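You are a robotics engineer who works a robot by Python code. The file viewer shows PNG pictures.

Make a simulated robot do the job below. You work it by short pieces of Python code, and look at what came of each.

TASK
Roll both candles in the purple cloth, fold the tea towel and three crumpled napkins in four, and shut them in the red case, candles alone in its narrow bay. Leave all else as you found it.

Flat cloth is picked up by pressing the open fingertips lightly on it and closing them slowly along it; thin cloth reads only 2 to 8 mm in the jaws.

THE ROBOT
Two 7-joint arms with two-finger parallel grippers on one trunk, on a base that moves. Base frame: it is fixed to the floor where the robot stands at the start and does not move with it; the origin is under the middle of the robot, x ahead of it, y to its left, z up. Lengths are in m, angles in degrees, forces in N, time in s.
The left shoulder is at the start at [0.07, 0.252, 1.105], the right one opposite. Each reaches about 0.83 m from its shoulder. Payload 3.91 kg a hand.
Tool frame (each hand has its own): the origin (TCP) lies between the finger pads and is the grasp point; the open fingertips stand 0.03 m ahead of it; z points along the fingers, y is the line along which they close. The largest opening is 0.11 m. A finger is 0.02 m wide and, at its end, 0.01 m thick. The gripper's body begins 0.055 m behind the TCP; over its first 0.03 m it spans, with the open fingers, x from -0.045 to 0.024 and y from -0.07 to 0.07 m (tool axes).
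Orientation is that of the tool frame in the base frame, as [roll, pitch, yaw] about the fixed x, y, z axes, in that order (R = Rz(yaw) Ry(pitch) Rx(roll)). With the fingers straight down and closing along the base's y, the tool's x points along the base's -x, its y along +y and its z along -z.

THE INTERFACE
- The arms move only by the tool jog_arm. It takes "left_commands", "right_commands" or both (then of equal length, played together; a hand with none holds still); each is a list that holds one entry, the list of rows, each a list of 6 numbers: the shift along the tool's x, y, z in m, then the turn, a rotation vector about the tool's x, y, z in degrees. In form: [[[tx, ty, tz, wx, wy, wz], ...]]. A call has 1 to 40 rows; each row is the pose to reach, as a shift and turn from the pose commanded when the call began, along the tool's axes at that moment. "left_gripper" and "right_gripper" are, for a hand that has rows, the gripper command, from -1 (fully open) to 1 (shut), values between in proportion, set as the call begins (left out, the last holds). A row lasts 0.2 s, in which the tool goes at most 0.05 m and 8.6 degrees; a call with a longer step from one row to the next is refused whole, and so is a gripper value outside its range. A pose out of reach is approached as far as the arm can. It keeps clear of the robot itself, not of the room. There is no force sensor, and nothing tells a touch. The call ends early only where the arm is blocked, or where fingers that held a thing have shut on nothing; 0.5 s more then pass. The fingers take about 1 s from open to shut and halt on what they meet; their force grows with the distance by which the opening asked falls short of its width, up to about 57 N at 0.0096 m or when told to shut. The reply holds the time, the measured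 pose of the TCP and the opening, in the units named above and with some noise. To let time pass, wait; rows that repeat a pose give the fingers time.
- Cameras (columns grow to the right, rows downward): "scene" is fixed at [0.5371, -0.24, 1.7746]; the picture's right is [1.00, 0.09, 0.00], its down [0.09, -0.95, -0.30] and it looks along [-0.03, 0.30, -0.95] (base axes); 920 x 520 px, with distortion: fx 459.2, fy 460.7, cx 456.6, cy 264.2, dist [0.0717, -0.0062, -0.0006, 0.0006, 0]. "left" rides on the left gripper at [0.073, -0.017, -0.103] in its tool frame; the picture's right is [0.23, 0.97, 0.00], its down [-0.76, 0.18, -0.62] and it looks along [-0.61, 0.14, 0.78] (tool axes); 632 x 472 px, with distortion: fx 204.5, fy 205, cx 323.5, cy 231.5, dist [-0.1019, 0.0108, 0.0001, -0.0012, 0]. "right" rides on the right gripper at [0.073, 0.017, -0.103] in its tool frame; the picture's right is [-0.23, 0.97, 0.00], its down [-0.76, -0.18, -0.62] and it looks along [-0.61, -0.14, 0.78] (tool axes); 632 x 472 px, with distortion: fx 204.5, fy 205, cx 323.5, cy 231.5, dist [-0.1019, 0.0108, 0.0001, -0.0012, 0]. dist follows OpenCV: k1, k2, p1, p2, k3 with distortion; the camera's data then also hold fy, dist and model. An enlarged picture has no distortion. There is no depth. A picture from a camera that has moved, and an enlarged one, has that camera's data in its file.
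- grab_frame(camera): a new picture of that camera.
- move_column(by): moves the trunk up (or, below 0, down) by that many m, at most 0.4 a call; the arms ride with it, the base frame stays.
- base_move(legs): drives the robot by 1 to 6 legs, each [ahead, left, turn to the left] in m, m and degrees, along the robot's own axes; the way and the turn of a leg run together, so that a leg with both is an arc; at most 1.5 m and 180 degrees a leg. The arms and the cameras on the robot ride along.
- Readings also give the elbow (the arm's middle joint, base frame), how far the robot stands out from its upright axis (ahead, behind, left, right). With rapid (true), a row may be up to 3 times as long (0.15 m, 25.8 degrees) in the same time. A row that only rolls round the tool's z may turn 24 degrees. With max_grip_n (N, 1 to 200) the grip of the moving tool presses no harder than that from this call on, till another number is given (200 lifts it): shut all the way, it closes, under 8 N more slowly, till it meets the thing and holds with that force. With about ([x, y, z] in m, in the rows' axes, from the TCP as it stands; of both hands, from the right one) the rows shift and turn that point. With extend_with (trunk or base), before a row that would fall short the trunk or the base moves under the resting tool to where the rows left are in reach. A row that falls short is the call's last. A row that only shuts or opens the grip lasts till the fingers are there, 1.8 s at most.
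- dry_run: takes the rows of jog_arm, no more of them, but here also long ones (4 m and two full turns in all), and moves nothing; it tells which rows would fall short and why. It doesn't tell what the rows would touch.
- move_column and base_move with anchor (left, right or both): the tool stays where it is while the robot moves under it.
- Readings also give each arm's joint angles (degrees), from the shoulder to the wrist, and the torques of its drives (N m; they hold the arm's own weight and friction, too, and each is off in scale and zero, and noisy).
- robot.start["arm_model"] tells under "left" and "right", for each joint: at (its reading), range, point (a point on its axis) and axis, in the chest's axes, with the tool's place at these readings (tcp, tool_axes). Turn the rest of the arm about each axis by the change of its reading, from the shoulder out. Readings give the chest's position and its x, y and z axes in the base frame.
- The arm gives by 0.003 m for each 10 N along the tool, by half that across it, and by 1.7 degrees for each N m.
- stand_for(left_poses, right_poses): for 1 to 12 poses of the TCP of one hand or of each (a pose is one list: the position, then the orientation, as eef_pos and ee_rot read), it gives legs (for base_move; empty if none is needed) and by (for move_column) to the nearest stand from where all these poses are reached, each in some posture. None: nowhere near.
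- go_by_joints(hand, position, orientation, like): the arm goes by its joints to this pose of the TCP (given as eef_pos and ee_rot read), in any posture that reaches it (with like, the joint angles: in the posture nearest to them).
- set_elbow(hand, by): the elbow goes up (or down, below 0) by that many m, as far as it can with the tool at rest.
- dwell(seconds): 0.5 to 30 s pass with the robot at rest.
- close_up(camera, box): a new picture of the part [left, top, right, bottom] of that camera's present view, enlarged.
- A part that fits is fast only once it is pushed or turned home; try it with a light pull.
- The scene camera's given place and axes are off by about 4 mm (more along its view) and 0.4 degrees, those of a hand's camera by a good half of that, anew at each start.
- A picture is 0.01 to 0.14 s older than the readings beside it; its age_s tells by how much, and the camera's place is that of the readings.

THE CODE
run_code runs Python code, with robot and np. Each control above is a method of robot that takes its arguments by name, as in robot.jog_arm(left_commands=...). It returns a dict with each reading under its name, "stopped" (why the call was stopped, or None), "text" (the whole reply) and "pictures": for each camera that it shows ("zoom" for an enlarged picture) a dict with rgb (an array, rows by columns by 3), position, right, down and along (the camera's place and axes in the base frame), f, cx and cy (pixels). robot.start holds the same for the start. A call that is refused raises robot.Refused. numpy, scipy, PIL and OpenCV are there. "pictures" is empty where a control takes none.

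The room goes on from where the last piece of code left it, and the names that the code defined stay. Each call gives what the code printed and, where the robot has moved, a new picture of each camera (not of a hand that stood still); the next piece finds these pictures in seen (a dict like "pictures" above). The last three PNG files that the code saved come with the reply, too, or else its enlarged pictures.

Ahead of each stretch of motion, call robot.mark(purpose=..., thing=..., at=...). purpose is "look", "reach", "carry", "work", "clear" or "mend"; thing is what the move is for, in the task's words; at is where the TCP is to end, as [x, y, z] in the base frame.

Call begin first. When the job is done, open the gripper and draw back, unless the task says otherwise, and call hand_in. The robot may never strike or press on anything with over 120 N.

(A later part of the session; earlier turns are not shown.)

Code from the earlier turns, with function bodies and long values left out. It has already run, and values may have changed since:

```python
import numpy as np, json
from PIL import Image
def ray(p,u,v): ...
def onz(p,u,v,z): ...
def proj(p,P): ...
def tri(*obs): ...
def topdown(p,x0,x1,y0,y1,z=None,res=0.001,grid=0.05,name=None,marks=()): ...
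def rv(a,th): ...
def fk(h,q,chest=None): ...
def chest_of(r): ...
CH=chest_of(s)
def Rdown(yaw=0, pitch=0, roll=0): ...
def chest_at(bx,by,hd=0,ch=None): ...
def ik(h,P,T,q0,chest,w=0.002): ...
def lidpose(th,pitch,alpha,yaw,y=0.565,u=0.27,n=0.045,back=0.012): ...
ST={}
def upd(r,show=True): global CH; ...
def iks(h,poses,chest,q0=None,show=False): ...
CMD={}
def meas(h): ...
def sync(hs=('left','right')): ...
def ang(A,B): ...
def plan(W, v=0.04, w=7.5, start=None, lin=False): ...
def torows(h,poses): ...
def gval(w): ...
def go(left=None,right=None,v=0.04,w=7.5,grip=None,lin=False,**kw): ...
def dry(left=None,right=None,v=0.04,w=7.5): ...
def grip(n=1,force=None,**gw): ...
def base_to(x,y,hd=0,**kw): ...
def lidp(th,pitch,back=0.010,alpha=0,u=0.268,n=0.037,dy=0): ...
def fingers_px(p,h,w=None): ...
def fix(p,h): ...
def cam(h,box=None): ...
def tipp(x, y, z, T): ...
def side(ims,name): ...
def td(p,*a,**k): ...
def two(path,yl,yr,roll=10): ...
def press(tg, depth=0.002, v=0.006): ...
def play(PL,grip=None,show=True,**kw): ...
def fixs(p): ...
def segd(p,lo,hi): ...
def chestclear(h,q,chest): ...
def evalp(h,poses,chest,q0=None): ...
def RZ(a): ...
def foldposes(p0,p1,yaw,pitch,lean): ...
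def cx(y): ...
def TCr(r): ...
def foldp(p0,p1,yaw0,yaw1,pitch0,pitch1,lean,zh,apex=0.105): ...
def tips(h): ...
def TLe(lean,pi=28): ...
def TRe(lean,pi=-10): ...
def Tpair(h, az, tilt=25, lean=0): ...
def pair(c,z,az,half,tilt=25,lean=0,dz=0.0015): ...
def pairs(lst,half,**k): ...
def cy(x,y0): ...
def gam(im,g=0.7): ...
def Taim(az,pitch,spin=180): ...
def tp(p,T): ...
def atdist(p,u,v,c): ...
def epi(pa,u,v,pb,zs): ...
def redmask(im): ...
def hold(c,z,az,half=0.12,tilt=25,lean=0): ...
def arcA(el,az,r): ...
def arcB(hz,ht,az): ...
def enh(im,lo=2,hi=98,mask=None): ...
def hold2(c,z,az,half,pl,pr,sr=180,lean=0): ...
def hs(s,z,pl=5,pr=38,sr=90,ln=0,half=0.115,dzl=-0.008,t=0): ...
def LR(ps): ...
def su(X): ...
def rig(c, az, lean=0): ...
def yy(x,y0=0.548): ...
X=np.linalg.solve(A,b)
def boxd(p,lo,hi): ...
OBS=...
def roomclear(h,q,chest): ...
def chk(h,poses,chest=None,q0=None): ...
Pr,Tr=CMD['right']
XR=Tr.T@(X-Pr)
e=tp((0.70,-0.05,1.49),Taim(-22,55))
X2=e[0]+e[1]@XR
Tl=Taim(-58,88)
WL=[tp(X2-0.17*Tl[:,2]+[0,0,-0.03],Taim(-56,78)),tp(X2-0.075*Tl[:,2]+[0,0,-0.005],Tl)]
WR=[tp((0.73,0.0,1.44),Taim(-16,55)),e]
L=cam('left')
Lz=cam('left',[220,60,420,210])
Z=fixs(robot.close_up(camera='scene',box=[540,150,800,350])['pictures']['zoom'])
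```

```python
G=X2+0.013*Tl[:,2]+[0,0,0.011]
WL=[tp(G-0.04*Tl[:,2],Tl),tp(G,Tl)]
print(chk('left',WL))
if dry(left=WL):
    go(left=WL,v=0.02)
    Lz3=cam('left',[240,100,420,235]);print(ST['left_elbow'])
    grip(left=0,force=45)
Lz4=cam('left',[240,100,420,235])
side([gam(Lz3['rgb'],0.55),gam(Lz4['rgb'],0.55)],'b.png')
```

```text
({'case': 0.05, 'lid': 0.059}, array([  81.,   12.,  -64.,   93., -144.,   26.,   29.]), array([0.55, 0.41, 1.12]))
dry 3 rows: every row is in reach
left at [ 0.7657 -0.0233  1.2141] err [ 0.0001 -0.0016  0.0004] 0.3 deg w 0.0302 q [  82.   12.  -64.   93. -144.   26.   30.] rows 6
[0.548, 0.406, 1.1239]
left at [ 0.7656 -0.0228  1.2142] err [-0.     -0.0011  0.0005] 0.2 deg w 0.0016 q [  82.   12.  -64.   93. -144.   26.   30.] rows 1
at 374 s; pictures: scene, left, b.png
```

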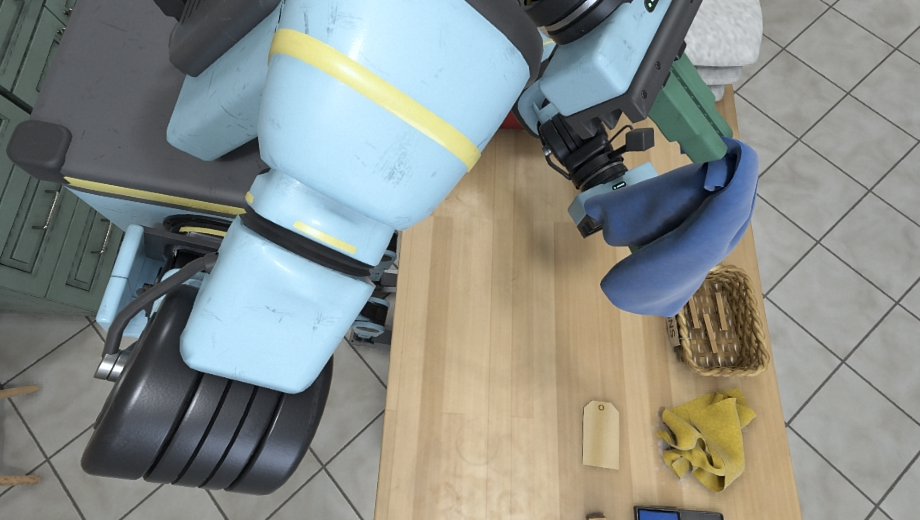

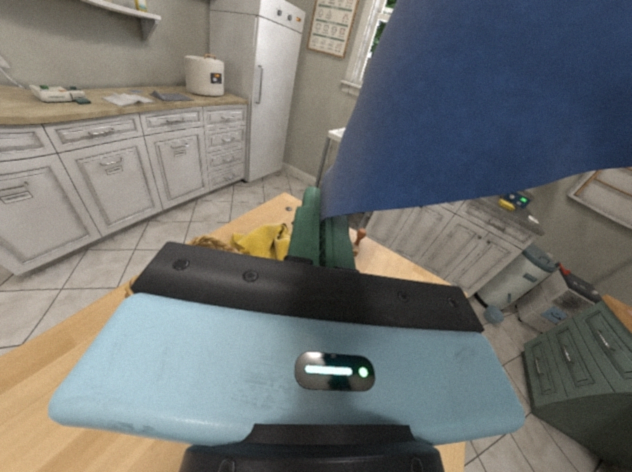

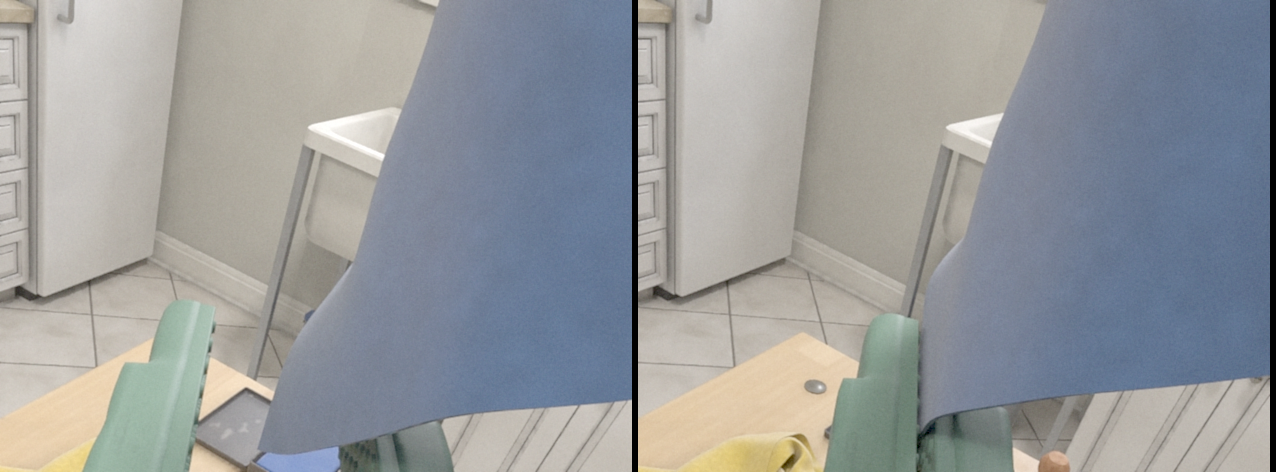

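```python
WL=[tp((0.755,-0.02,1.228),Taim(-65,82,150)),tp((0.72,0.01,1.255),Taim(-73,75,110)),tp((0.69,0.04,1.29),Taim(-80,68,70))]
WR=[tp((0.68,-0.11,1.43),Taim(10,55)),tp((0.655,-0.165,1.32),Taim(40,60)),tp((0.645,-0.16,1.17),Taim(65,65))]
WR2=[tp((0.635,-0.20,1.13),Taim(70,70)),tp((0.64,-0.20,1.09),Taim(74,75))]
print(chk('left',WL),evalp('left',WL,CH),chk('right',WR+WR2),evalp('right',WR+WR2,CH))
robot.mark(purpose='work',thing='blue napkin, hang it by a corner',at=WL[-1][0].round(3).tolist())
if dry(left=WL,right=WR):
    go(left=WL,right=WR,v=0.04,w=8.4,max_grip_n=45)
    grip(right=0.03,force=200)
    if dry(right=WR2): go(right=WR2,v=0.03)
    robot.dwell(seconds=2)
L=cam('left');R=cam('right')
side([gam(L['rgb'],0.7),gam(R['rgb'],0.7)],'a.png')
Z=fixs(robot.close_up(camera='scene',box=[500,130,700,330])['pictures']['zoom'])
Image.fromarray(gam(Z['rgb'],0.6)).save('b.png');print(ST['left_width'])
```

```text
({'lid': 0.037}, array([ 147.,   25., -124.,  100., -162.,  -22.,   -8.]), array([0.47, 0.48, 1.44])) (np.float64(0.0), np.float64(0.11), 97, 100, 23, 22) ({}, array([ 111.,   85., -114.,  103.,  -10.,   53.,  -98.]), array([ 0.29, -0.47,  1.23])) (np.float64(0.0), np.float64(0.181), 103, 121, 51, 79)
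dry 17 rows: every row is in reach
left at [0.6848 0.0666 1.3008] err [-0.0004 -0.0008 -0.0004] 0.2 deg w 0.0016 q [ 151.   23. -130.  100. -150.  -24.  -18.] rows 15
right at [ 0.633  -0.1852  1.1825] err [-0.0005 -0.0006 -0.0002] 0.3 deg w 0.0019 q [108.  87. -89. 118. -41.  44. -53.] rows 15
right at [ 0.6335 -0.1859  1.1828] err [-0.     -0.0013  0.0001] 0.3 deg w 0.03 q [108.  87. -89. 118. -41.  44. -53.] rows 1
dry 4 rows: every row is in reach
right at [ 0.632  -0.2297  1.098 ] err [-0.     -0.0018  0.0002] 0.1 deg w 0.03 q [ 94.  85. -95. 103. -13.  54. -96.] rows 5
0.0016
at 384 s; pictures: scene, right, left, a.png, b.png
```

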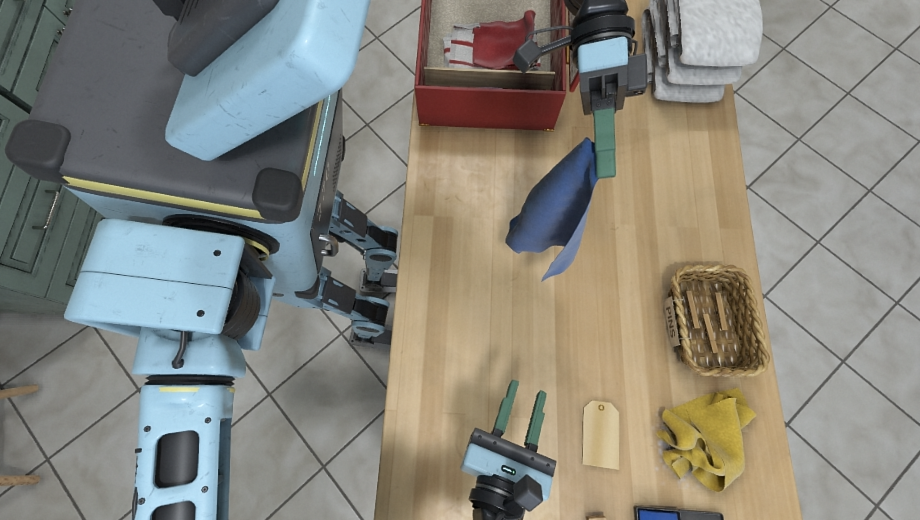

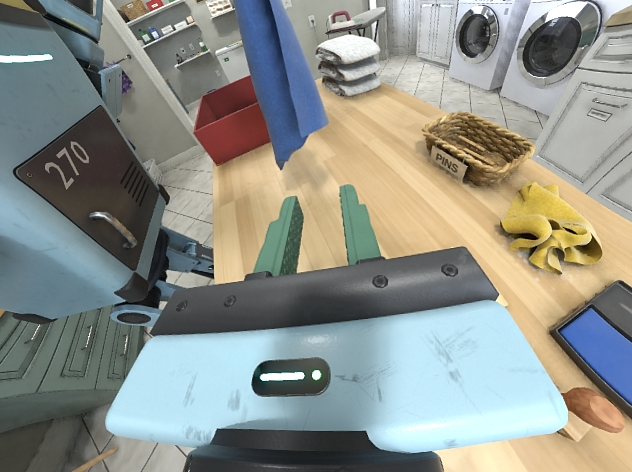

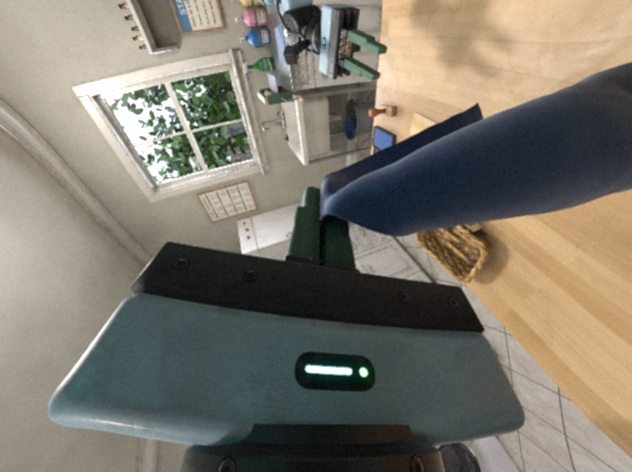

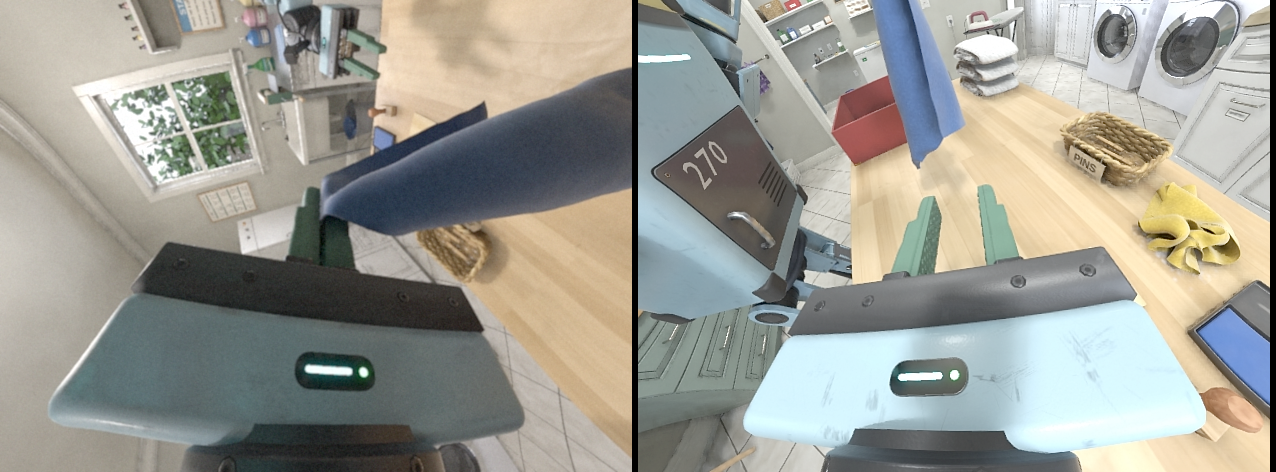

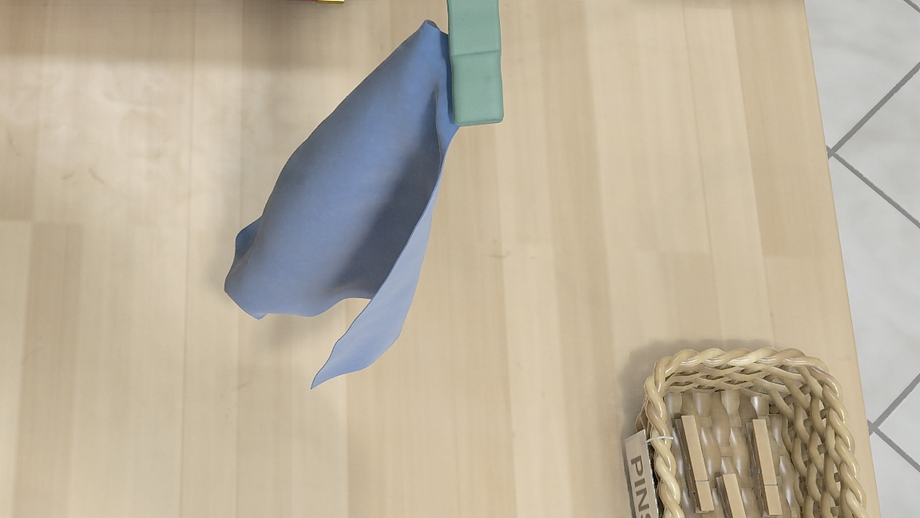

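```python
robot.dwell(seconds=2)
Lz=cam('left',[400,40,580,175]);Rz_=cam('right',[230,60,380,180])
Z=fixs(robot.close_up(camera='scene',box=[490,200,620,300])['pictures']['zoom'])
side([gam(Lz['rgb'],0.6),gam(Rz_['rgb'],0.7)],'a.png');Image.fromarray(gam(Z['rgb'],0.6)).save('b.png')
```

```text
at 387 s; pictures: scene, a.png, b.png
```

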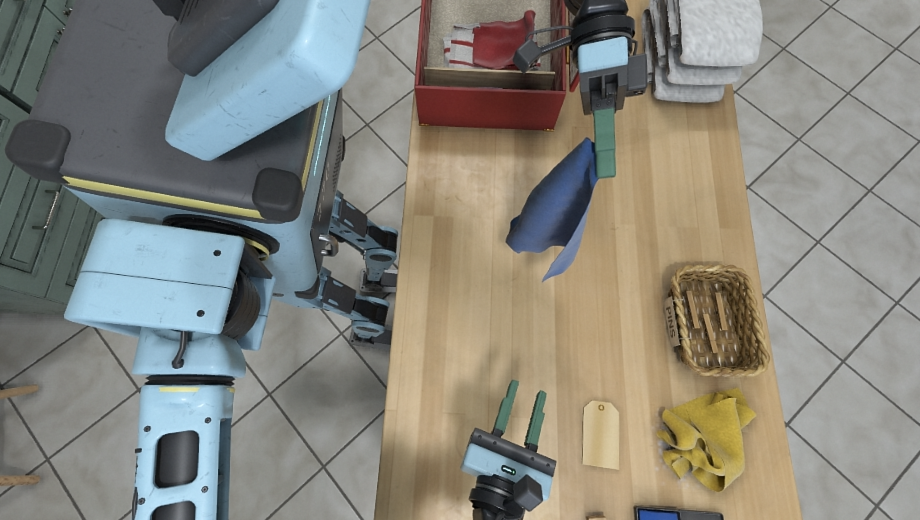

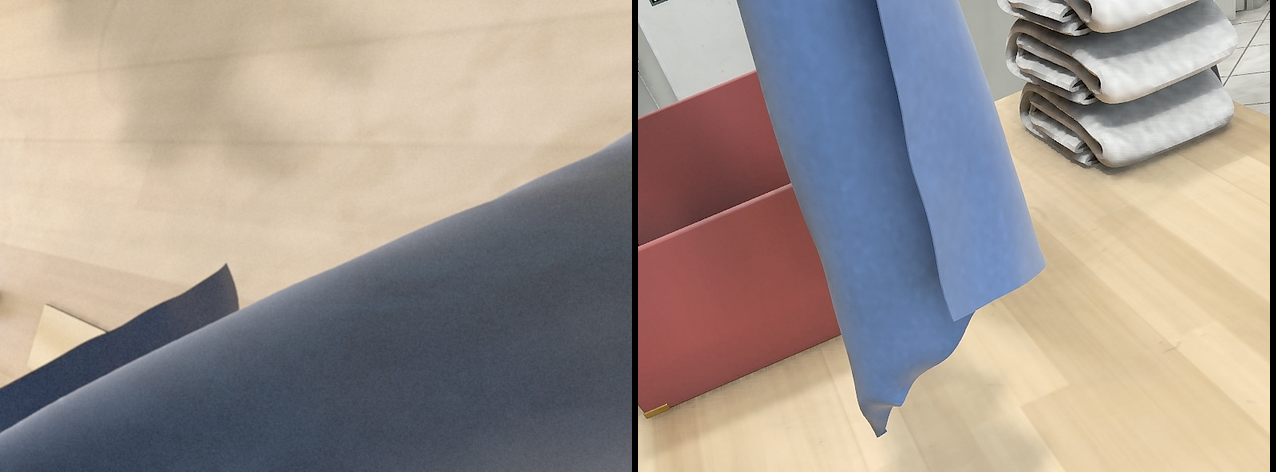

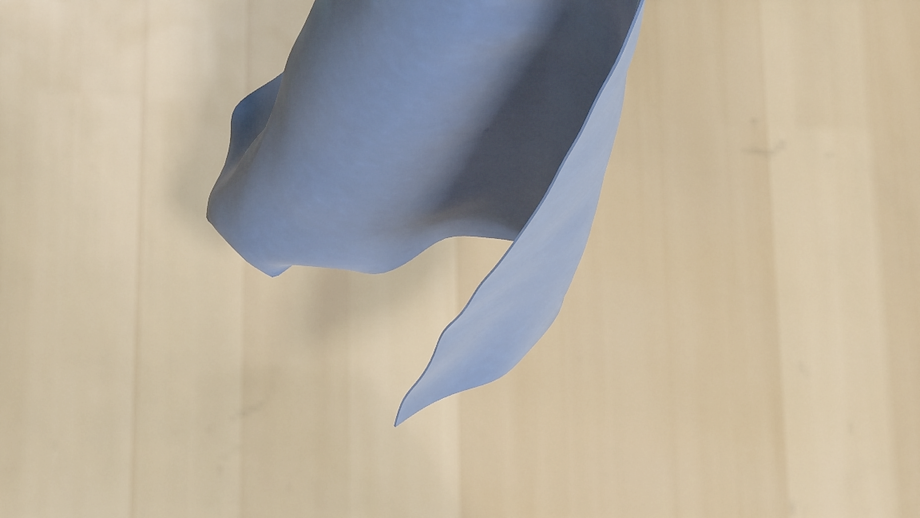

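```python
c1,e=tri((Lz,226,264),(Rz_,317,320),(Z,395,427));print(c1,e,np.linalg.norm(c1-tips('left')))
print('lower edge',tri((Rz_,365,292),(Z,500,378)),tri((Rz_,407,266),(Z,558,315)))
print('side edge',tri((Rz_,298,255),(Z,443,333)))
print('bottom',tri((Rz_,241,437),(Z,273,277)))
for az,p in ((45,60),(40,70),(50,75),(45,85)):
    T=Taim(az,p);W=[tp(c1-0.06*T[:,2],T),tp(c1+0.02*T[:,2],T)];print(az,p,chk('right',W),evalp('right',W,CH));dry(right=W)
```

```text
[ 0.6631 -0.0265  1.0518] [0.0022, 0.0026, 0.003] 0.24820167531400553
lower edge (array([ 0.6925, -0.0097,  1.0495]), [0.0025, 0.0025]) (array([0.7164, 0.0158, 1.0404]), [0.0011, 0.0011])
side edge (array([ 0.6701, -0.0037,  1.0714]), [0.0025, 0.0025])
bottom (array([0.6211, 0.0409, 0.978 ]), [0.0088, 0.0088])
45 60 ({}, array([  68.,   61.,  -67.,  132., -137.,   40.,   34.]), array([ 0.39, -0.42,  1.14])) (np.float64(0.0), np.float64(0.153), 131, 141, 60, 40)
dry 7 rows: every row is in reach
40 70 ({}, array([  89.,   63.,  -98.,  134.,    1.,  -33., -102.]), array([ 0.4 , -0.43,  1.19])) (np.float64(0.015), np.float64(0.154), 133, 141, 63, 32)
dry 8 rows: every row is in reach
50 75 ({}, array([ 87.,  66., -98., 128., -12., -15., -94.]), array([ 0.39, -0.43,  1.18])) (np.float64(0.0), np.float64(0.187), 128, 136, 65, 14)
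dry 7 rows: every row is in reach
45 85 ({}, array([ 79.,  64., -97., 128., -49., -25., -64.]), array([ 0.39, -0.43,  1.16])) (np.float64(0.0), np.float64(0.173), 128, 136, 64, 24)
dry 7 rows: every row is in reach
at 387 s; pictures: scene
```

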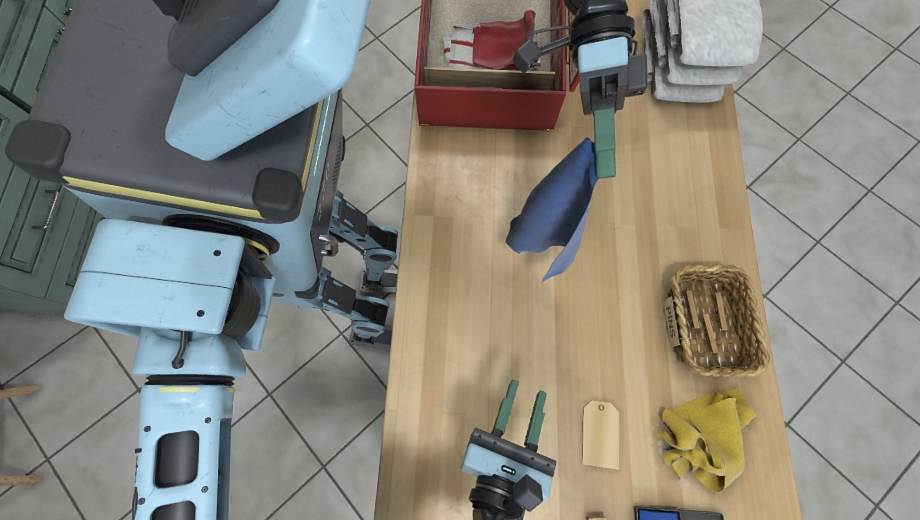

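```python
Tr=Taim(46,84);G=c1+0.021*np.array([np.cos(0.68),np.sin(0.68),0])+[-0.001,0.001,0.007]
WR=[tp(G-0.11*Tr[:,2]+[0.012,-0.015,0.003],Taim(56,81)),tp(G-0.055*Tr[:,2],Tr)]
robot.mark(purpose='reach',thing='blue napkin, side corner',at=tp(G,Tr)[0].round(3).tolist())
if dry(right=WR+[tp(G,Tr)]): go(right=WR,v=0.03)
Rz2=cam('right',[230,100,410,235])
Z2=fixs(robot.close_up(camera='scene',box=[480,220,610,320])['pictures']['zoom'])
side([gam(Rz2['rgb'],0.7),gam(Z2['rgb'],0.6)],'a.png');print(proj(Rz2,c1),proj(Z2,c1))
```

```text
dry 7 rows: every row is in reach
right at [ 0.6198 -0.0746  1.0675] err [ 0.0001 -0.0015 -0.0002] 0.1 deg w 0.03 q [  16.   61.  -23.  135.   44.  -14. -168.] rows 7
[[321.7255 328.3655]] [[449.7554 314.6067]]
at 390 s; pictures: scene, right, a.png
```

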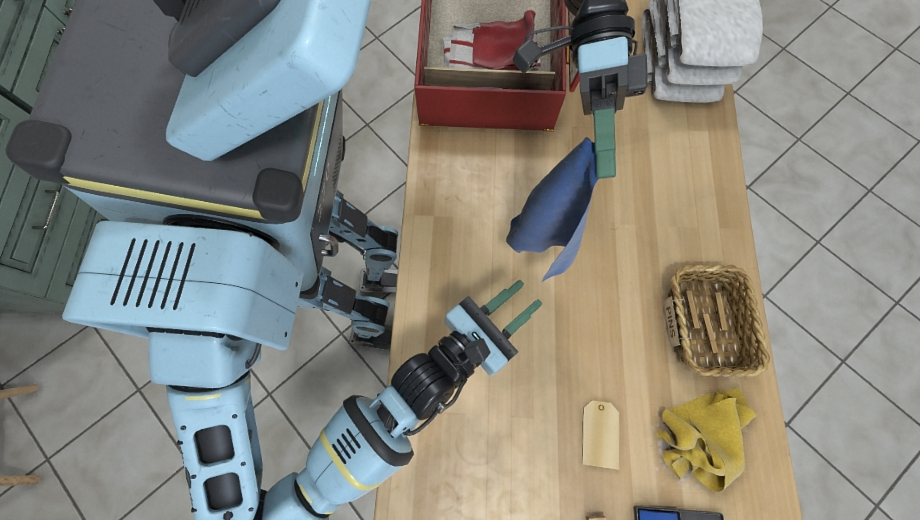

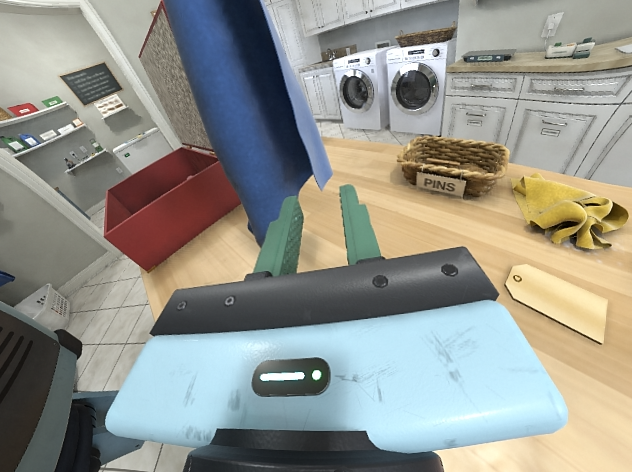

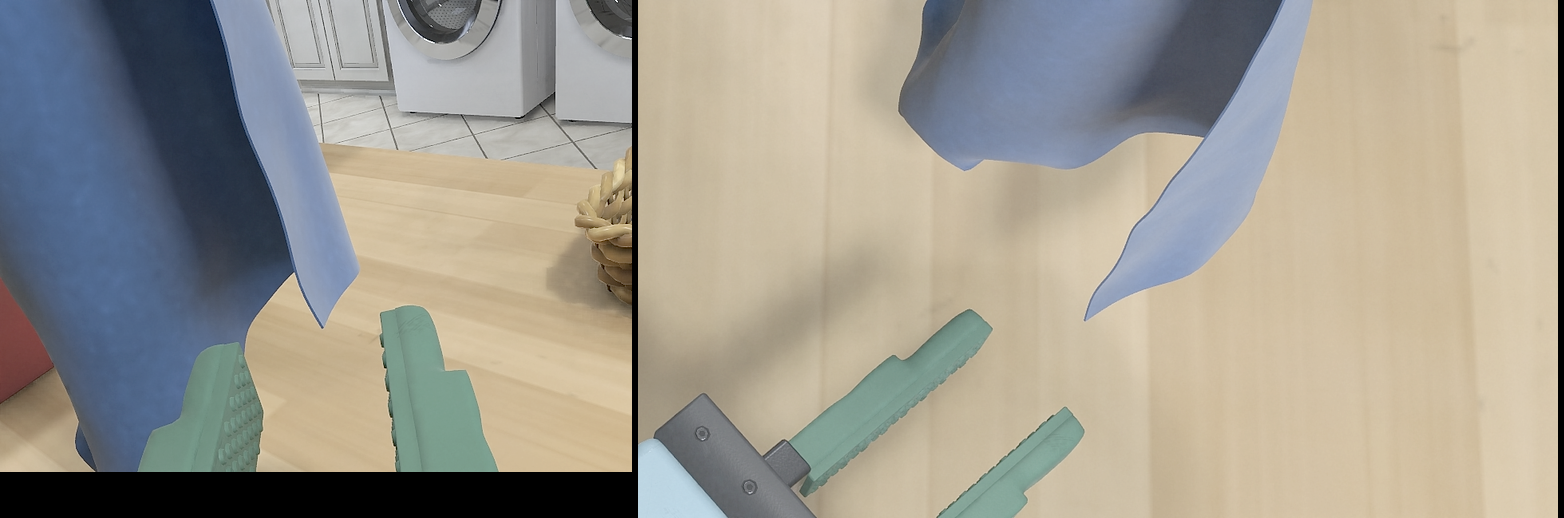

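```python
print(ST['right_elbow'],roomclear('right',np.array(ST['right_joint angles']),CH))
c1b,e=tri((Rz2,322,328),(Z2,447,321),(Rz_,317,320));print(c1b,e)
WR=[tp(G,Tr)]
if dry(right=WR):
    go(right=WR,v=0.02)
    Rz3=cam('right',[230,100,410,235])
    grip(right=0,force=45)
Rz4=cam('right',[230,100,410,235])
side([gam(Rz3['rgb'],0.7),gam(Rz4['rgb'],0.7)],'a.png');print(ST['right_elbow'],np.linalg.norm(tips('left')-tips('right')))
```

```text
[0.268, -0.425, 1.0631] {'case': np.float64(0.441), 'lid': np.float64(0.459), 'table': np.float64(0.136), 'basket': np.float64(0.324), 'stamp': np.float64(0.299)}
[ 0.6624 -0.029   1.0545] [0.0013, 0.0007, 0.0018]
dry 2 rows: every row is in reach
right at [ 0.6577 -0.0347  1.0618] err [-0.     -0.0009 -0.0001] 0.1 deg w 0.03 q [  33.   54.  -38.  129.   30.  -18. -156.] rows 4
right at [ 0.6578 -0.0348  1.0621] err [ 0.0001 -0.001   0.0002] 0.1 deg w 0.0016 q [  33.   54.  -38.  129.   30.  -18. -156.] rows 1
[0.324, -0.4, 1.0452] 0.23713381327936064
at 393 s; pictures: scene, right, a.png
```

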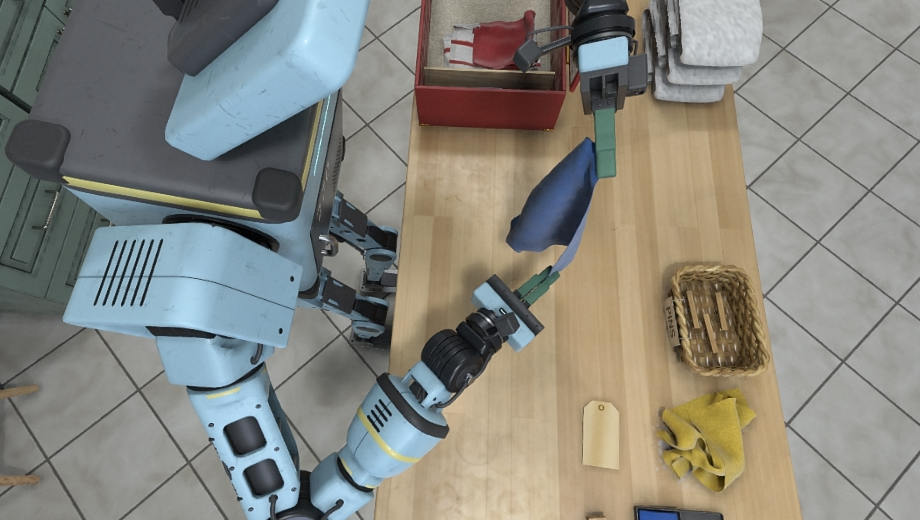

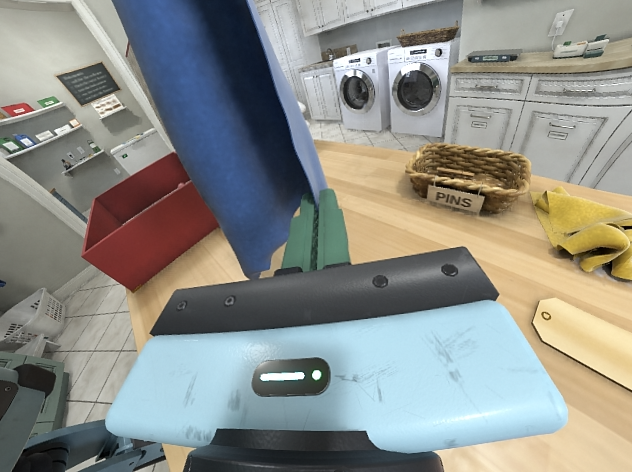

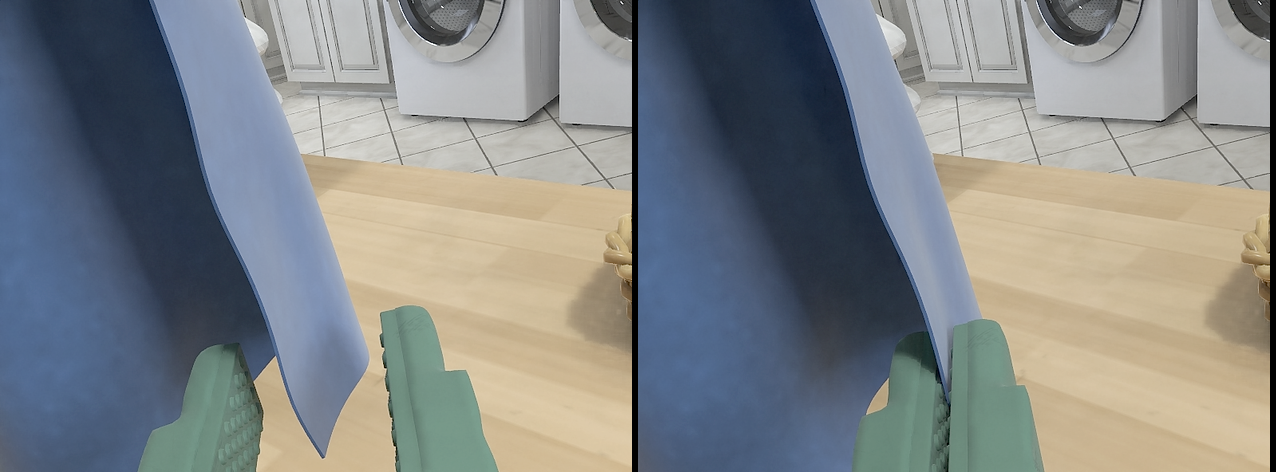

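```python
AZ=36;N_=RZ(AZ)@np.array([1.,0,0]);U_=RZ(AZ)@np.array([0,1.,0]);C0=np.array([0.645,0.04,0])
def hb(s,z,half=0.119,ln=0,al=12,pl=42,sl=75,pr=10,t=0,dzr=-0.016):
    c=C0+s*N_+t*U_
    Tl=Taim(AZ-90+al,pl,sl);Tr=rv(U_,-np.radians(ln))@Taim(AZ+90,pr)
    return tp(c+half*U_+[0,0,z],Tl),tp(c-half*U_+[0,0,z+dzr],Tr)
S1=[(tp((0.665,0.09,1.26),Taim(-66,58,72)),tp((0.71,-0.04,1.12),Taim(80,45))),hb(0.05,1.19,sl=65)]
Q2=[hb(0.04,1.14),hb(-0.02,1.08),hb(-0.09,1.01)]
Q3=[hb(-0.03,0.99,ln=-10),hb(0.02,0.95,ln=-22),hb(0.05,0.905,ln=-30,dzr=-0.012)]
for h,i in (('left',0),('right',1)): print(iks(h,[p[i] for p in S1+Q2+Q3],CH,show=True),chk(h,[p[i] for p in S1+Q2+Q3]))
dry(**LR(S1));dry(**LR(S1+Q2+Q3))
```

```text
[0.655 0.113 1.276] e 0.000 a 0 [ 166.   22. -141.  115. -145.  -13.   -9.] elbow [0.4  0.47 1.51]
    [0.601 0.179 1.212] e 0.000 a 0 [ 168.   30. -135.  133.  -90.   26.  -55.] elbow [0.38 0.51 1.5 ]
    [0.592 0.173 1.162] e 0.000 a 0 [ 156.   32. -129.  137. -112.   33.  -28.] elbow [0.43 0.52 1.46]
    [0.544 0.138 1.102] e 0.007 a 1 [ 142.   24. -122.  142. -129.   47.   -8.] elbow [0.49 0.47 1.42]
    [0.487 0.097 1.032] e 0.014 a 2 [ 126.    7. -120.  142. -142.   64.    8.] elbow [0.55 0.38 1.35]
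    [0.536 0.132 1.012] e 0.001 a 0 [ 125.   18. -129.  142. -153.   58.    3.] elbow [0.54 0.44 1.34]
    [0.576 0.161 0.972] e 0.000 a 0 [ 121.   24. -135.  136. -162.   50.   -0.] elbow [0.54 0.48 1.31]
    [0.601 0.179 0.927] e 0.000 a 0 [ 103.   35. -125.  128. -162.   49.  -20.] elbow [0.52 0.53 1.22]
(array([0.0137, 2.2918]), array([ 103.2804,   35.2033, -125.058 ,  128.4577, -162.    ,   48.8794,  -19.5036])) ({'case': 0.043, 'table': 0.054}, array([ 103.,   35., -125.,  128., -162.,   49.,  -20.]), array([0.52, 0.53, 1.22]))
    [ 0.706 -0.061  1.141] e 0.034 a 22 [ 149.   44. -145.  122.   85.   -9. -170.] elbow [ 0.43 -0.36  1.4 ]
    [ 0.758 -0.031  1.204] e 0.078 a 50 [ 155.   22. -145.  119.   58.  -21. -170.] elbow [ 0.45 -0.25  1.47]
    [ 0.75  -0.037  1.154] e 0.073 a 46 [ 150.   23. -145.  120.   57.  -23. -170.] elbow [ 0.47 -0.25  1.45]
    [ 0.702 -0.072  1.094] e 0.074 a 41 [ 146.   26. -145.  127.   56.  -33. -170.] elbow [ 0.47 -0.27  1.43]
    [ 0.645 -0.113  1.024] e 0.074 a 36 [ 138.   30. -145.  134.   53.  -44. -170.] elbow [ 0.49 -0.29  1.39]
    [ 0.698 -0.075  1.003] e 0.073 a 43 [ 134.   23. -145.  123.   56.  -37. -170.] elbow [ 0.51 -0.26  1.37]
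    [ 0.743 -0.042  0.961] e 0.077 a 52 [ 127.   17. -145.  112.   59.  -33. -170.] elbow [ 0.54 -0.22  1.34]
    [ 0.77  -0.022  0.919] e 0.082 a 59 [ 121.   14. -145.  104.   60.  -31. -170.] elbow [ 0.55 -0.2   1.31]
(array([ 0.082 , 58.7582]), array([ 120.9595,   13.5717, -145.    ,  104.1976,   60.1561,  -31.2372, -170.    ])) ({'table': 0.036}, array([ 121.,   14., -145.,  104.,   60.,  -31., -170.]), array([ 0.55, -0.2 ,  1.31]))
dry 15 rows: left hand would fall short: row 10, 11, 12, 13, 14, 15 (row 10: joint 1, 5 at its end (1 is at the shoulder); short by 0.013 m and 4.0 degrees; another posture of the arm reaches the last pose; with extend_with the robot looks for a place from which the rows are in reach)
dry 27 rows: left hand would fall short: row 10, 11, 12, 13, 14, 15, 16, 17, 18, 20, 21, 22 (row 10: joint 1, 5 at its end (1 is at the shoulder); short by 0.016 m and 3.0 degrees; another posture of the arm reaches the last pose; with extend_with the robot looks for a place from which the rows are in reach)
right hand would fall short: row 26, 27 (row 26: the arm is stretched; short by 0.004 m and 1.0 degrees; the last pose is in reach with the trunk moved by -0.05 m; with extend_with the robot looks for a place from which the rows are in reach)
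at 393 s; pictures: scene
```

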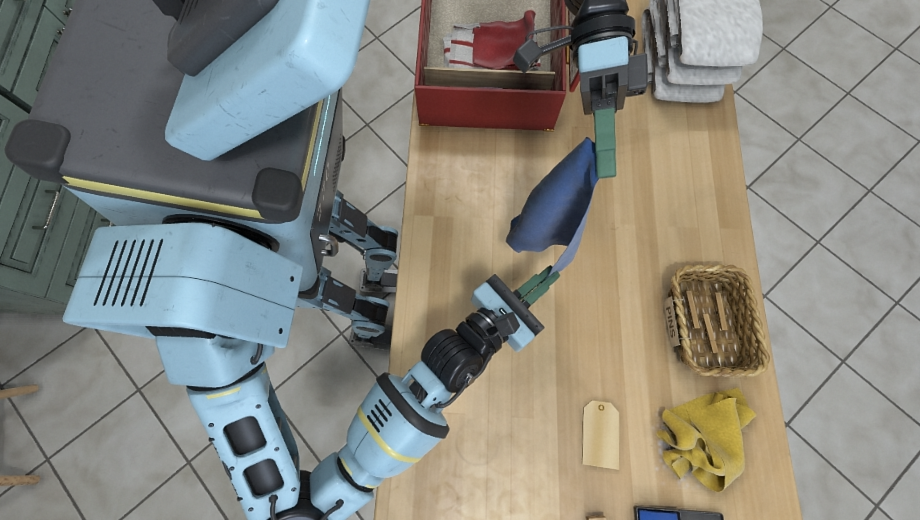

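```python
C0=np.array([0.635,0.03,0])
def mk(al):
    Q2=[hb(0.04,1.14,al=al),hb(-0.02,1.08,al=al),hb(-0.085,1.01,al=al)]
    Q3=[hb(-0.03,0.99,ln=-10,al=al),hb(0.02,0.95,ln=-20,al=al),hb(0.045,0.905,ln=-25,dzr=-0.012,al=al)]
    return Q2,Q3
for al in (10,0):
  for m1,m2 in ((Taim(-85,48,80),Taim(-75,38,75)),(Taim(-92,52,70),Taim(-80,36,70)),(Taim(-80,45,90),Taim(-66,36,80))):
    S1=[(tp((0.675,0.06,1.265),m1),tp((0.70,-0.03,1.10),Taim(70,55))),(tp((0.64,0.11,1.225),m2),tp((0.72,-0.035,1.14),Taim(100,30))),hb(0.05,1.19,sl=65,al=al)]
    Q2,Q3=mk(al);print(al);dry(**LR(S1+Q2+Q3))
```

```text
10
dry 26 rows: left hand would fall short: row 10, 11, 12, 13, 14, 15, 16, 17, 18, 19, 20, 21 (row 10: joint 1, 3, 5 at its end (1 is at the shoulder); short by 0.008 m and 1.0 degrees; another posture of the arm reaches the last pose; with extend_with the robot looks for a place from which the rows are in reach)
10
dry 26 rows: left hand would fall short: row 10, 11, 12, 13, 14, 15, 16, 17, 18, 19, 20, 21 (row 10: joint 1, 3, 5 at its end (1 is at the shoulder); short by 0.01 m and 3.0 degrees; another posture of the arm reaches the last pose; with extend_with the robot looks for a place from which the rows are in reach)
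10
dry 26 rows: left hand would fall short: row 9, 10, 11, 12, 13, 14, 15, 16, 17, 18, 19, 20, 21 (row 9: joint 1, 3, 5 at its end (1 is at the shoulder); short by 0.016 m and 3.0 degrees; another posture of the arm reaches the last pose; with extend_with the robot looks for a place from which the rows are in reach)
0
dry 26 rows: left hand would fall short: row 10, 11, 12, 13, 14, 15, 16, 20, 21 (row 10: joint 1, 3, 5 at its end (1 is at the shoulder); short by 0.008 m and 1.0 degrees; another posture of the arm reaches the last pose; with extend_with the robot looks for a place from which the rows are in reach)
0
dry 26 rows: left hand would fall short: row 10, 11, 12, 13, 14, 15, 16, 20, 21 (row 10: joint 1, 3, 5 at its end (1 is at the shoulder); short by 0.009 m and 2.0 degrees; another posture of the arm reaches the last pose; with extend_with the robot looks for a place from which the rows are in reach)
0
dry 26 rows: left hand would fall short: row 9, 10, 11, 12, 13, 14, 15, 16, 17, 20, 21 (row 9: joint 1, 3, 5 at its end (1 is at the shoulder); short by 0.016 m and 3.0 degrees; another posture of the arm reaches the last pose; with extend_with the robot looks for a place from which the rows are in reach)
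at 393 s; pictures: scene
```

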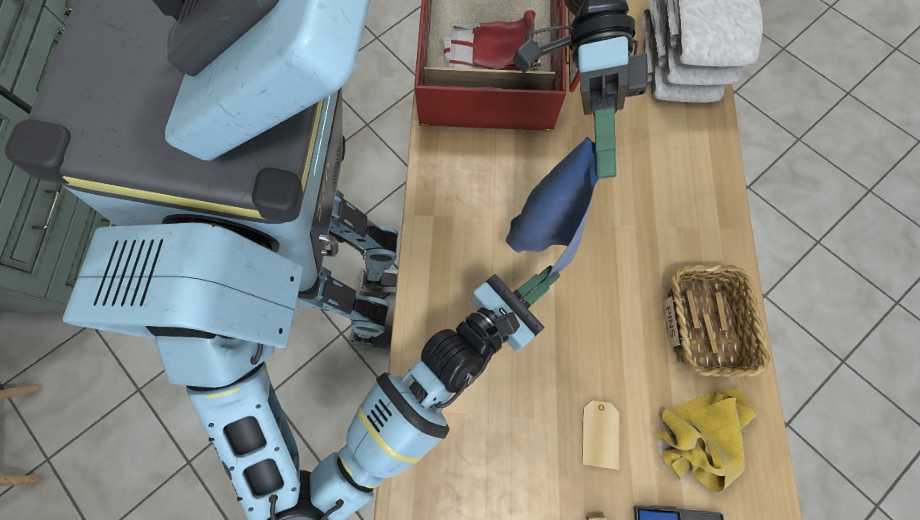

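```python
print(ST['left_elbow'])
P,T,pts=fk('left',np.array(ST['left_joint angles']),CH);f=pts[5]-pts[3];print(np.degrees(np.arctan2(f[1],f[0])),np.degrees(np.arccos(-f[2]/np.linalg.norm(f))))
for al in (10,0):
  for m1,m2 in ((Taim(-55,68,70),Taim(-40,56,70)),(Taim(-50,62,70),Taim(-38,50,70)),(Taim(-55,75,70),Taim(-35,62,70)),(Taim(-60,60,70),Taim(-45,52,70))):
    S1=[(tp((0.685,0.06,1.27),m1),tp((0.70,-0.03,1.10),Taim(70,55))),(tp((0.66,0.11,1.23),m2),tp((0.72,-0.035,1.14),Taim(100,30))),hb(0.05,1.19,sl=65,al=al)]
    Q2,Q3=mk(al);print(al);dry(**LR(S1+Q2+Q3))
```

```text
[0.4649, 0.4691, 1.4541]
-50.265429013668246 74.61471234200826
10
dry 26 rows: left hand would fall short: row 19, 20, 21 (row 19: joint 4 at its end (1 is at the shoulder); short by 0.03 m and 0.0 degrees; another posture of the arm reaches the last pose; with extend_with the robot looks for a place from which the rows are in reach)
10
dry 26 rows: left hand would fall short: row 19, 20, 21 (row 19: joint 4 at its end (1 is at the shoulder); short by 0.03 m and 0.0 degrees; another posture of the arm reaches the last pose; with extend_with the robot looks for a place from which the rows are in reach)
10
dry 26 rows: left hand would fall short: row 19, 20, 21 (row 19: joint 4 at its end (1 is at the shoulder); short by 0.03 m and 0.0 degrees; another posture of the arm reaches the last pose; with extend_with the robot looks for a place from which the rows are in reach)
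10
dry 26 rows: left hand would fall short: row 19, 20, 21 (row 19: joint 4 at its end (1 is at the shoulder); short by 0.03 m and 0.0 degrees; another posture of the arm reaches the last pose; with extend_with the robot looks for a place from which the rows are in reach)
0
dry 26 rows: left hand would fall short: row 20, 21 (row 20: joint 4 at its end (1 is at the shoulder); short by 0.04 m and 0.0 degrees; another posture of the arm reaches the last pose; with extend_with the robot looks for a place from which the rows are in reach)
0
dry 26 rows: left hand would fall short: row 20, 21 (row 20: joint 4 at its end (1 is at the shoulder); short by 0.04 m and 0.0 degrees; another posture of the arm reaches the last pose; with extend_with the robot looks for a place from which the rows are in reach)
0
dry 26 rows: left hand would fall short: row 20, 21 (row 20: joint 4 at its end (1 is at the shoulder); short by 0.04 m and 0.0 degrees; another posture of the arm reaches the last pose; with extend_with the robot looks for a place from which the rows are in reach)
0
dry 26 rows: left hand would fall short: row 20, 21 (row 20: joint 4 at its end (1 is at the shoulder); short by 0.04 m and 0.0 degrees; another posture of the arm reaches the last pose; with extend_with the robot looks for a place from which the rows are in reach)
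at 393 s; pictures: scene
```

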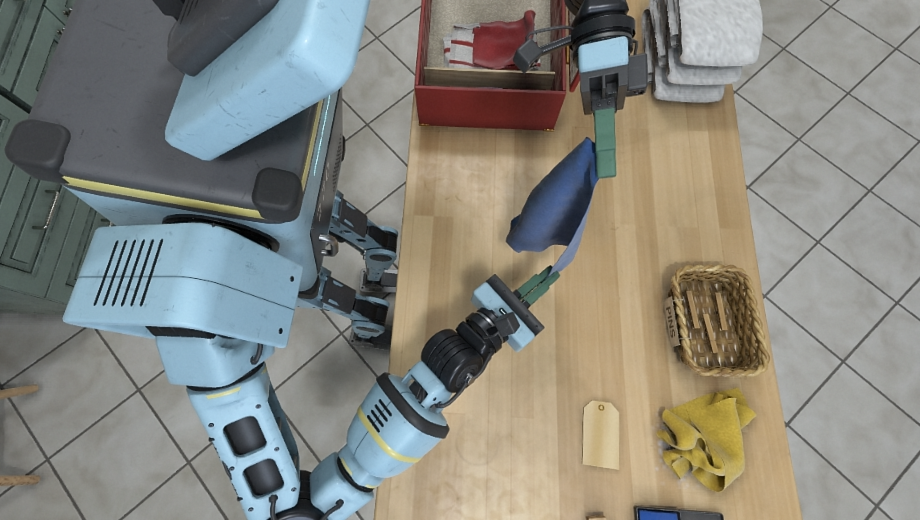

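```python
C0=np.array([0.645,-0.005,0])
kl=dict(al=6,pl=30)
Q2=[hb(0.04,1.14,**kl),hb(-0.02,1.08,**kl),hb(-0.095,1.01,**kl)]
Q3=[hb(-0.03,0.99,ln=-10,**kl),hb(0.02,0.95,ln=-20,**kl),hb(0.045,0.905,ln=-25,dzr=-0.012,**kl)]
S1=[(tp((0.685,0.05,1.27),Taim(-55,68,70)),tp((0.70,-0.04,1.10),Taim(70,55))),(tp((0.66,0.085,1.23),Taim(-42,52,70)),tp((0.73,-0.055,1.14),Taim(100,30))),hb(0.065,1.185,sl=65,al=6,pl=36)]
robot.mark(purpose='work',thing='blue napkin, spread it',at=S1[-1][0][0].round(3).tolist())
if dry(**LR(S1+Q2+Q3)):
    go(**LR(S1),v=0.035,w=8,max_grip_n=45);robot.dwell(seconds=0.8)
L=cam('left');R=cam('right')
side([gam(L['rgb'],0.7),gam(R['rgb'],0.7)],'a.png')
Z=fixs(robot.close_up(camera='scene',box=[460,140,700,380])['pictures']['zoom'])
Image.fromarray(gam(Z['rgb'],0.6)).save('b.png')
```

```text
dry 27 rows: every row is in reach
left at [0.6167 0.141  1.2089] err [ 0.0009 -0.0016 -0.0004] 0.5 deg w 0.0016 q [ 150.   31. -116.  123.  -81.   42.  -71.] rows 15
right at [ 0.7701 -0.0669  1.199 ] err [-0.0005  0.0004  0.0005] 0.3 deg w 0.0016 q [ 134.   21. -122.   62.  -46.   88.  -94.] rows 15
at 400 s; pictures: scene, right, left, a.png, b.png
```

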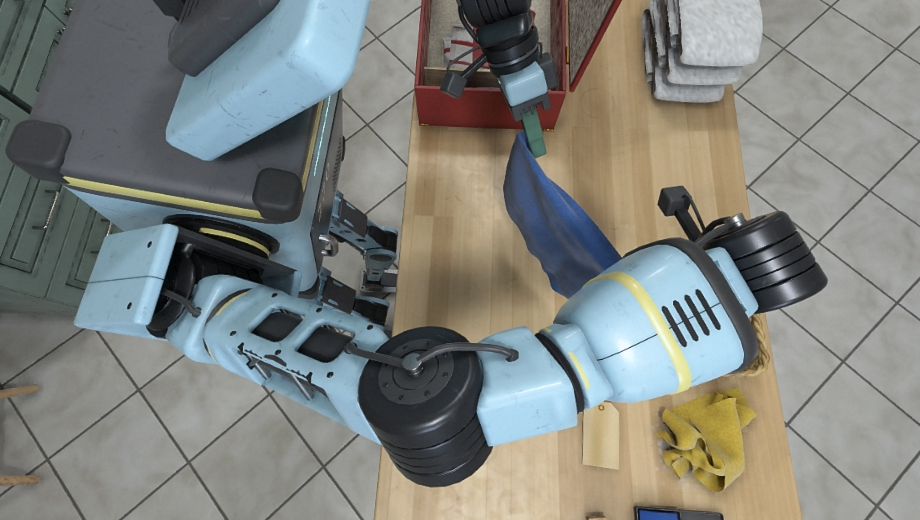

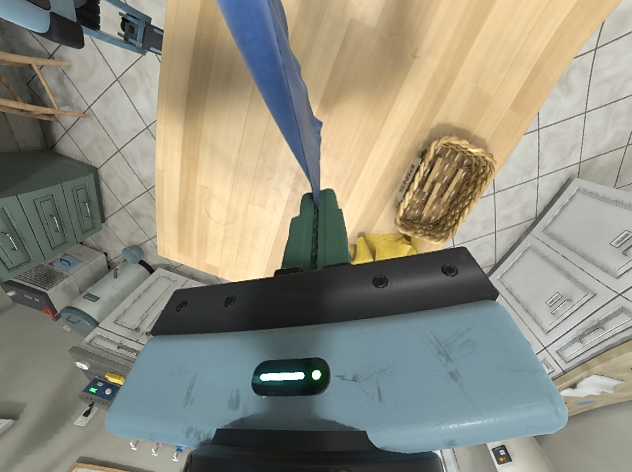

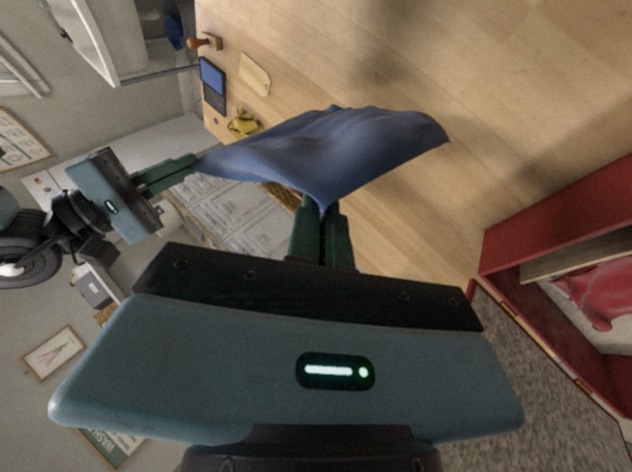

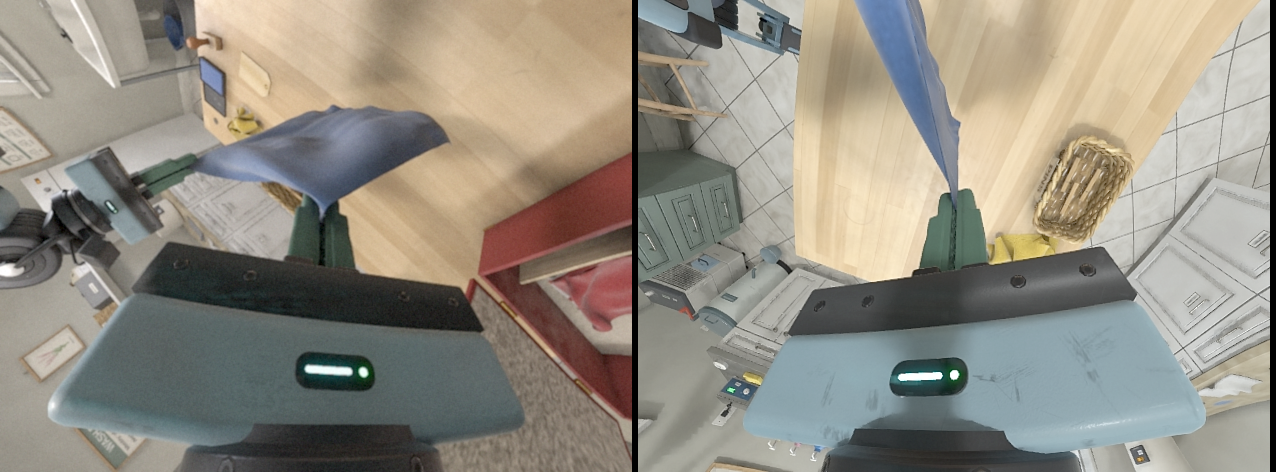

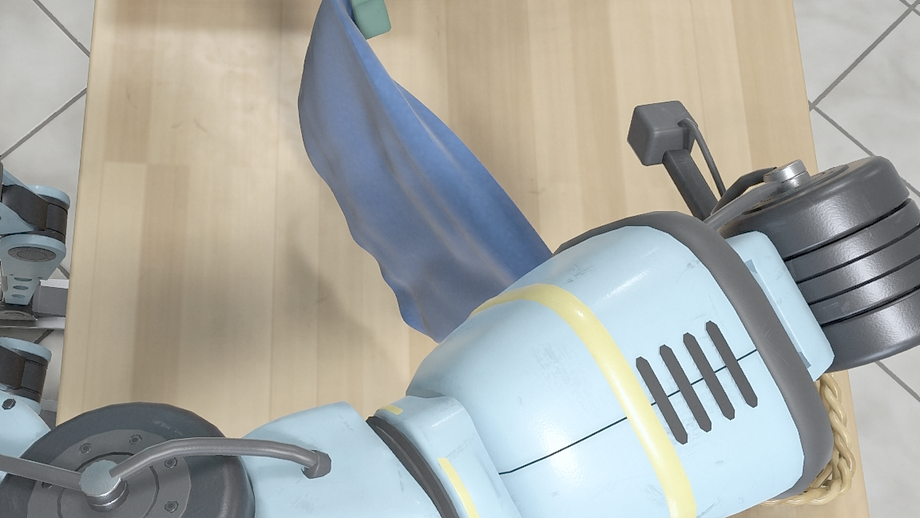

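```python
sync()
print(ST['clock'],[ST[h+'_width'] for h in ('left','right')],su(tips('left')),su(tips('right')))
Lz=cam('left',[180,70,470,230]);Rz_=cam('right',[210,0,400,215])
side([gam(Lz['rgb'],0.6),gam(Rz_['rgb'],0.7)],'a.png')
Z=fixs(robot.close_up(camera='scene',box=[470,120,660,320])['pictures']['zoom'])
Image.fromarray(gam(Z['rgb'],0.6)).save('b.png')
```

```text
398.7 [0.0016, 0.0016] [0.0647 0.117  1.1848] [ 0.0647 -0.1183  1.1695]
at 400 s; pictures: a.png, b.png
```

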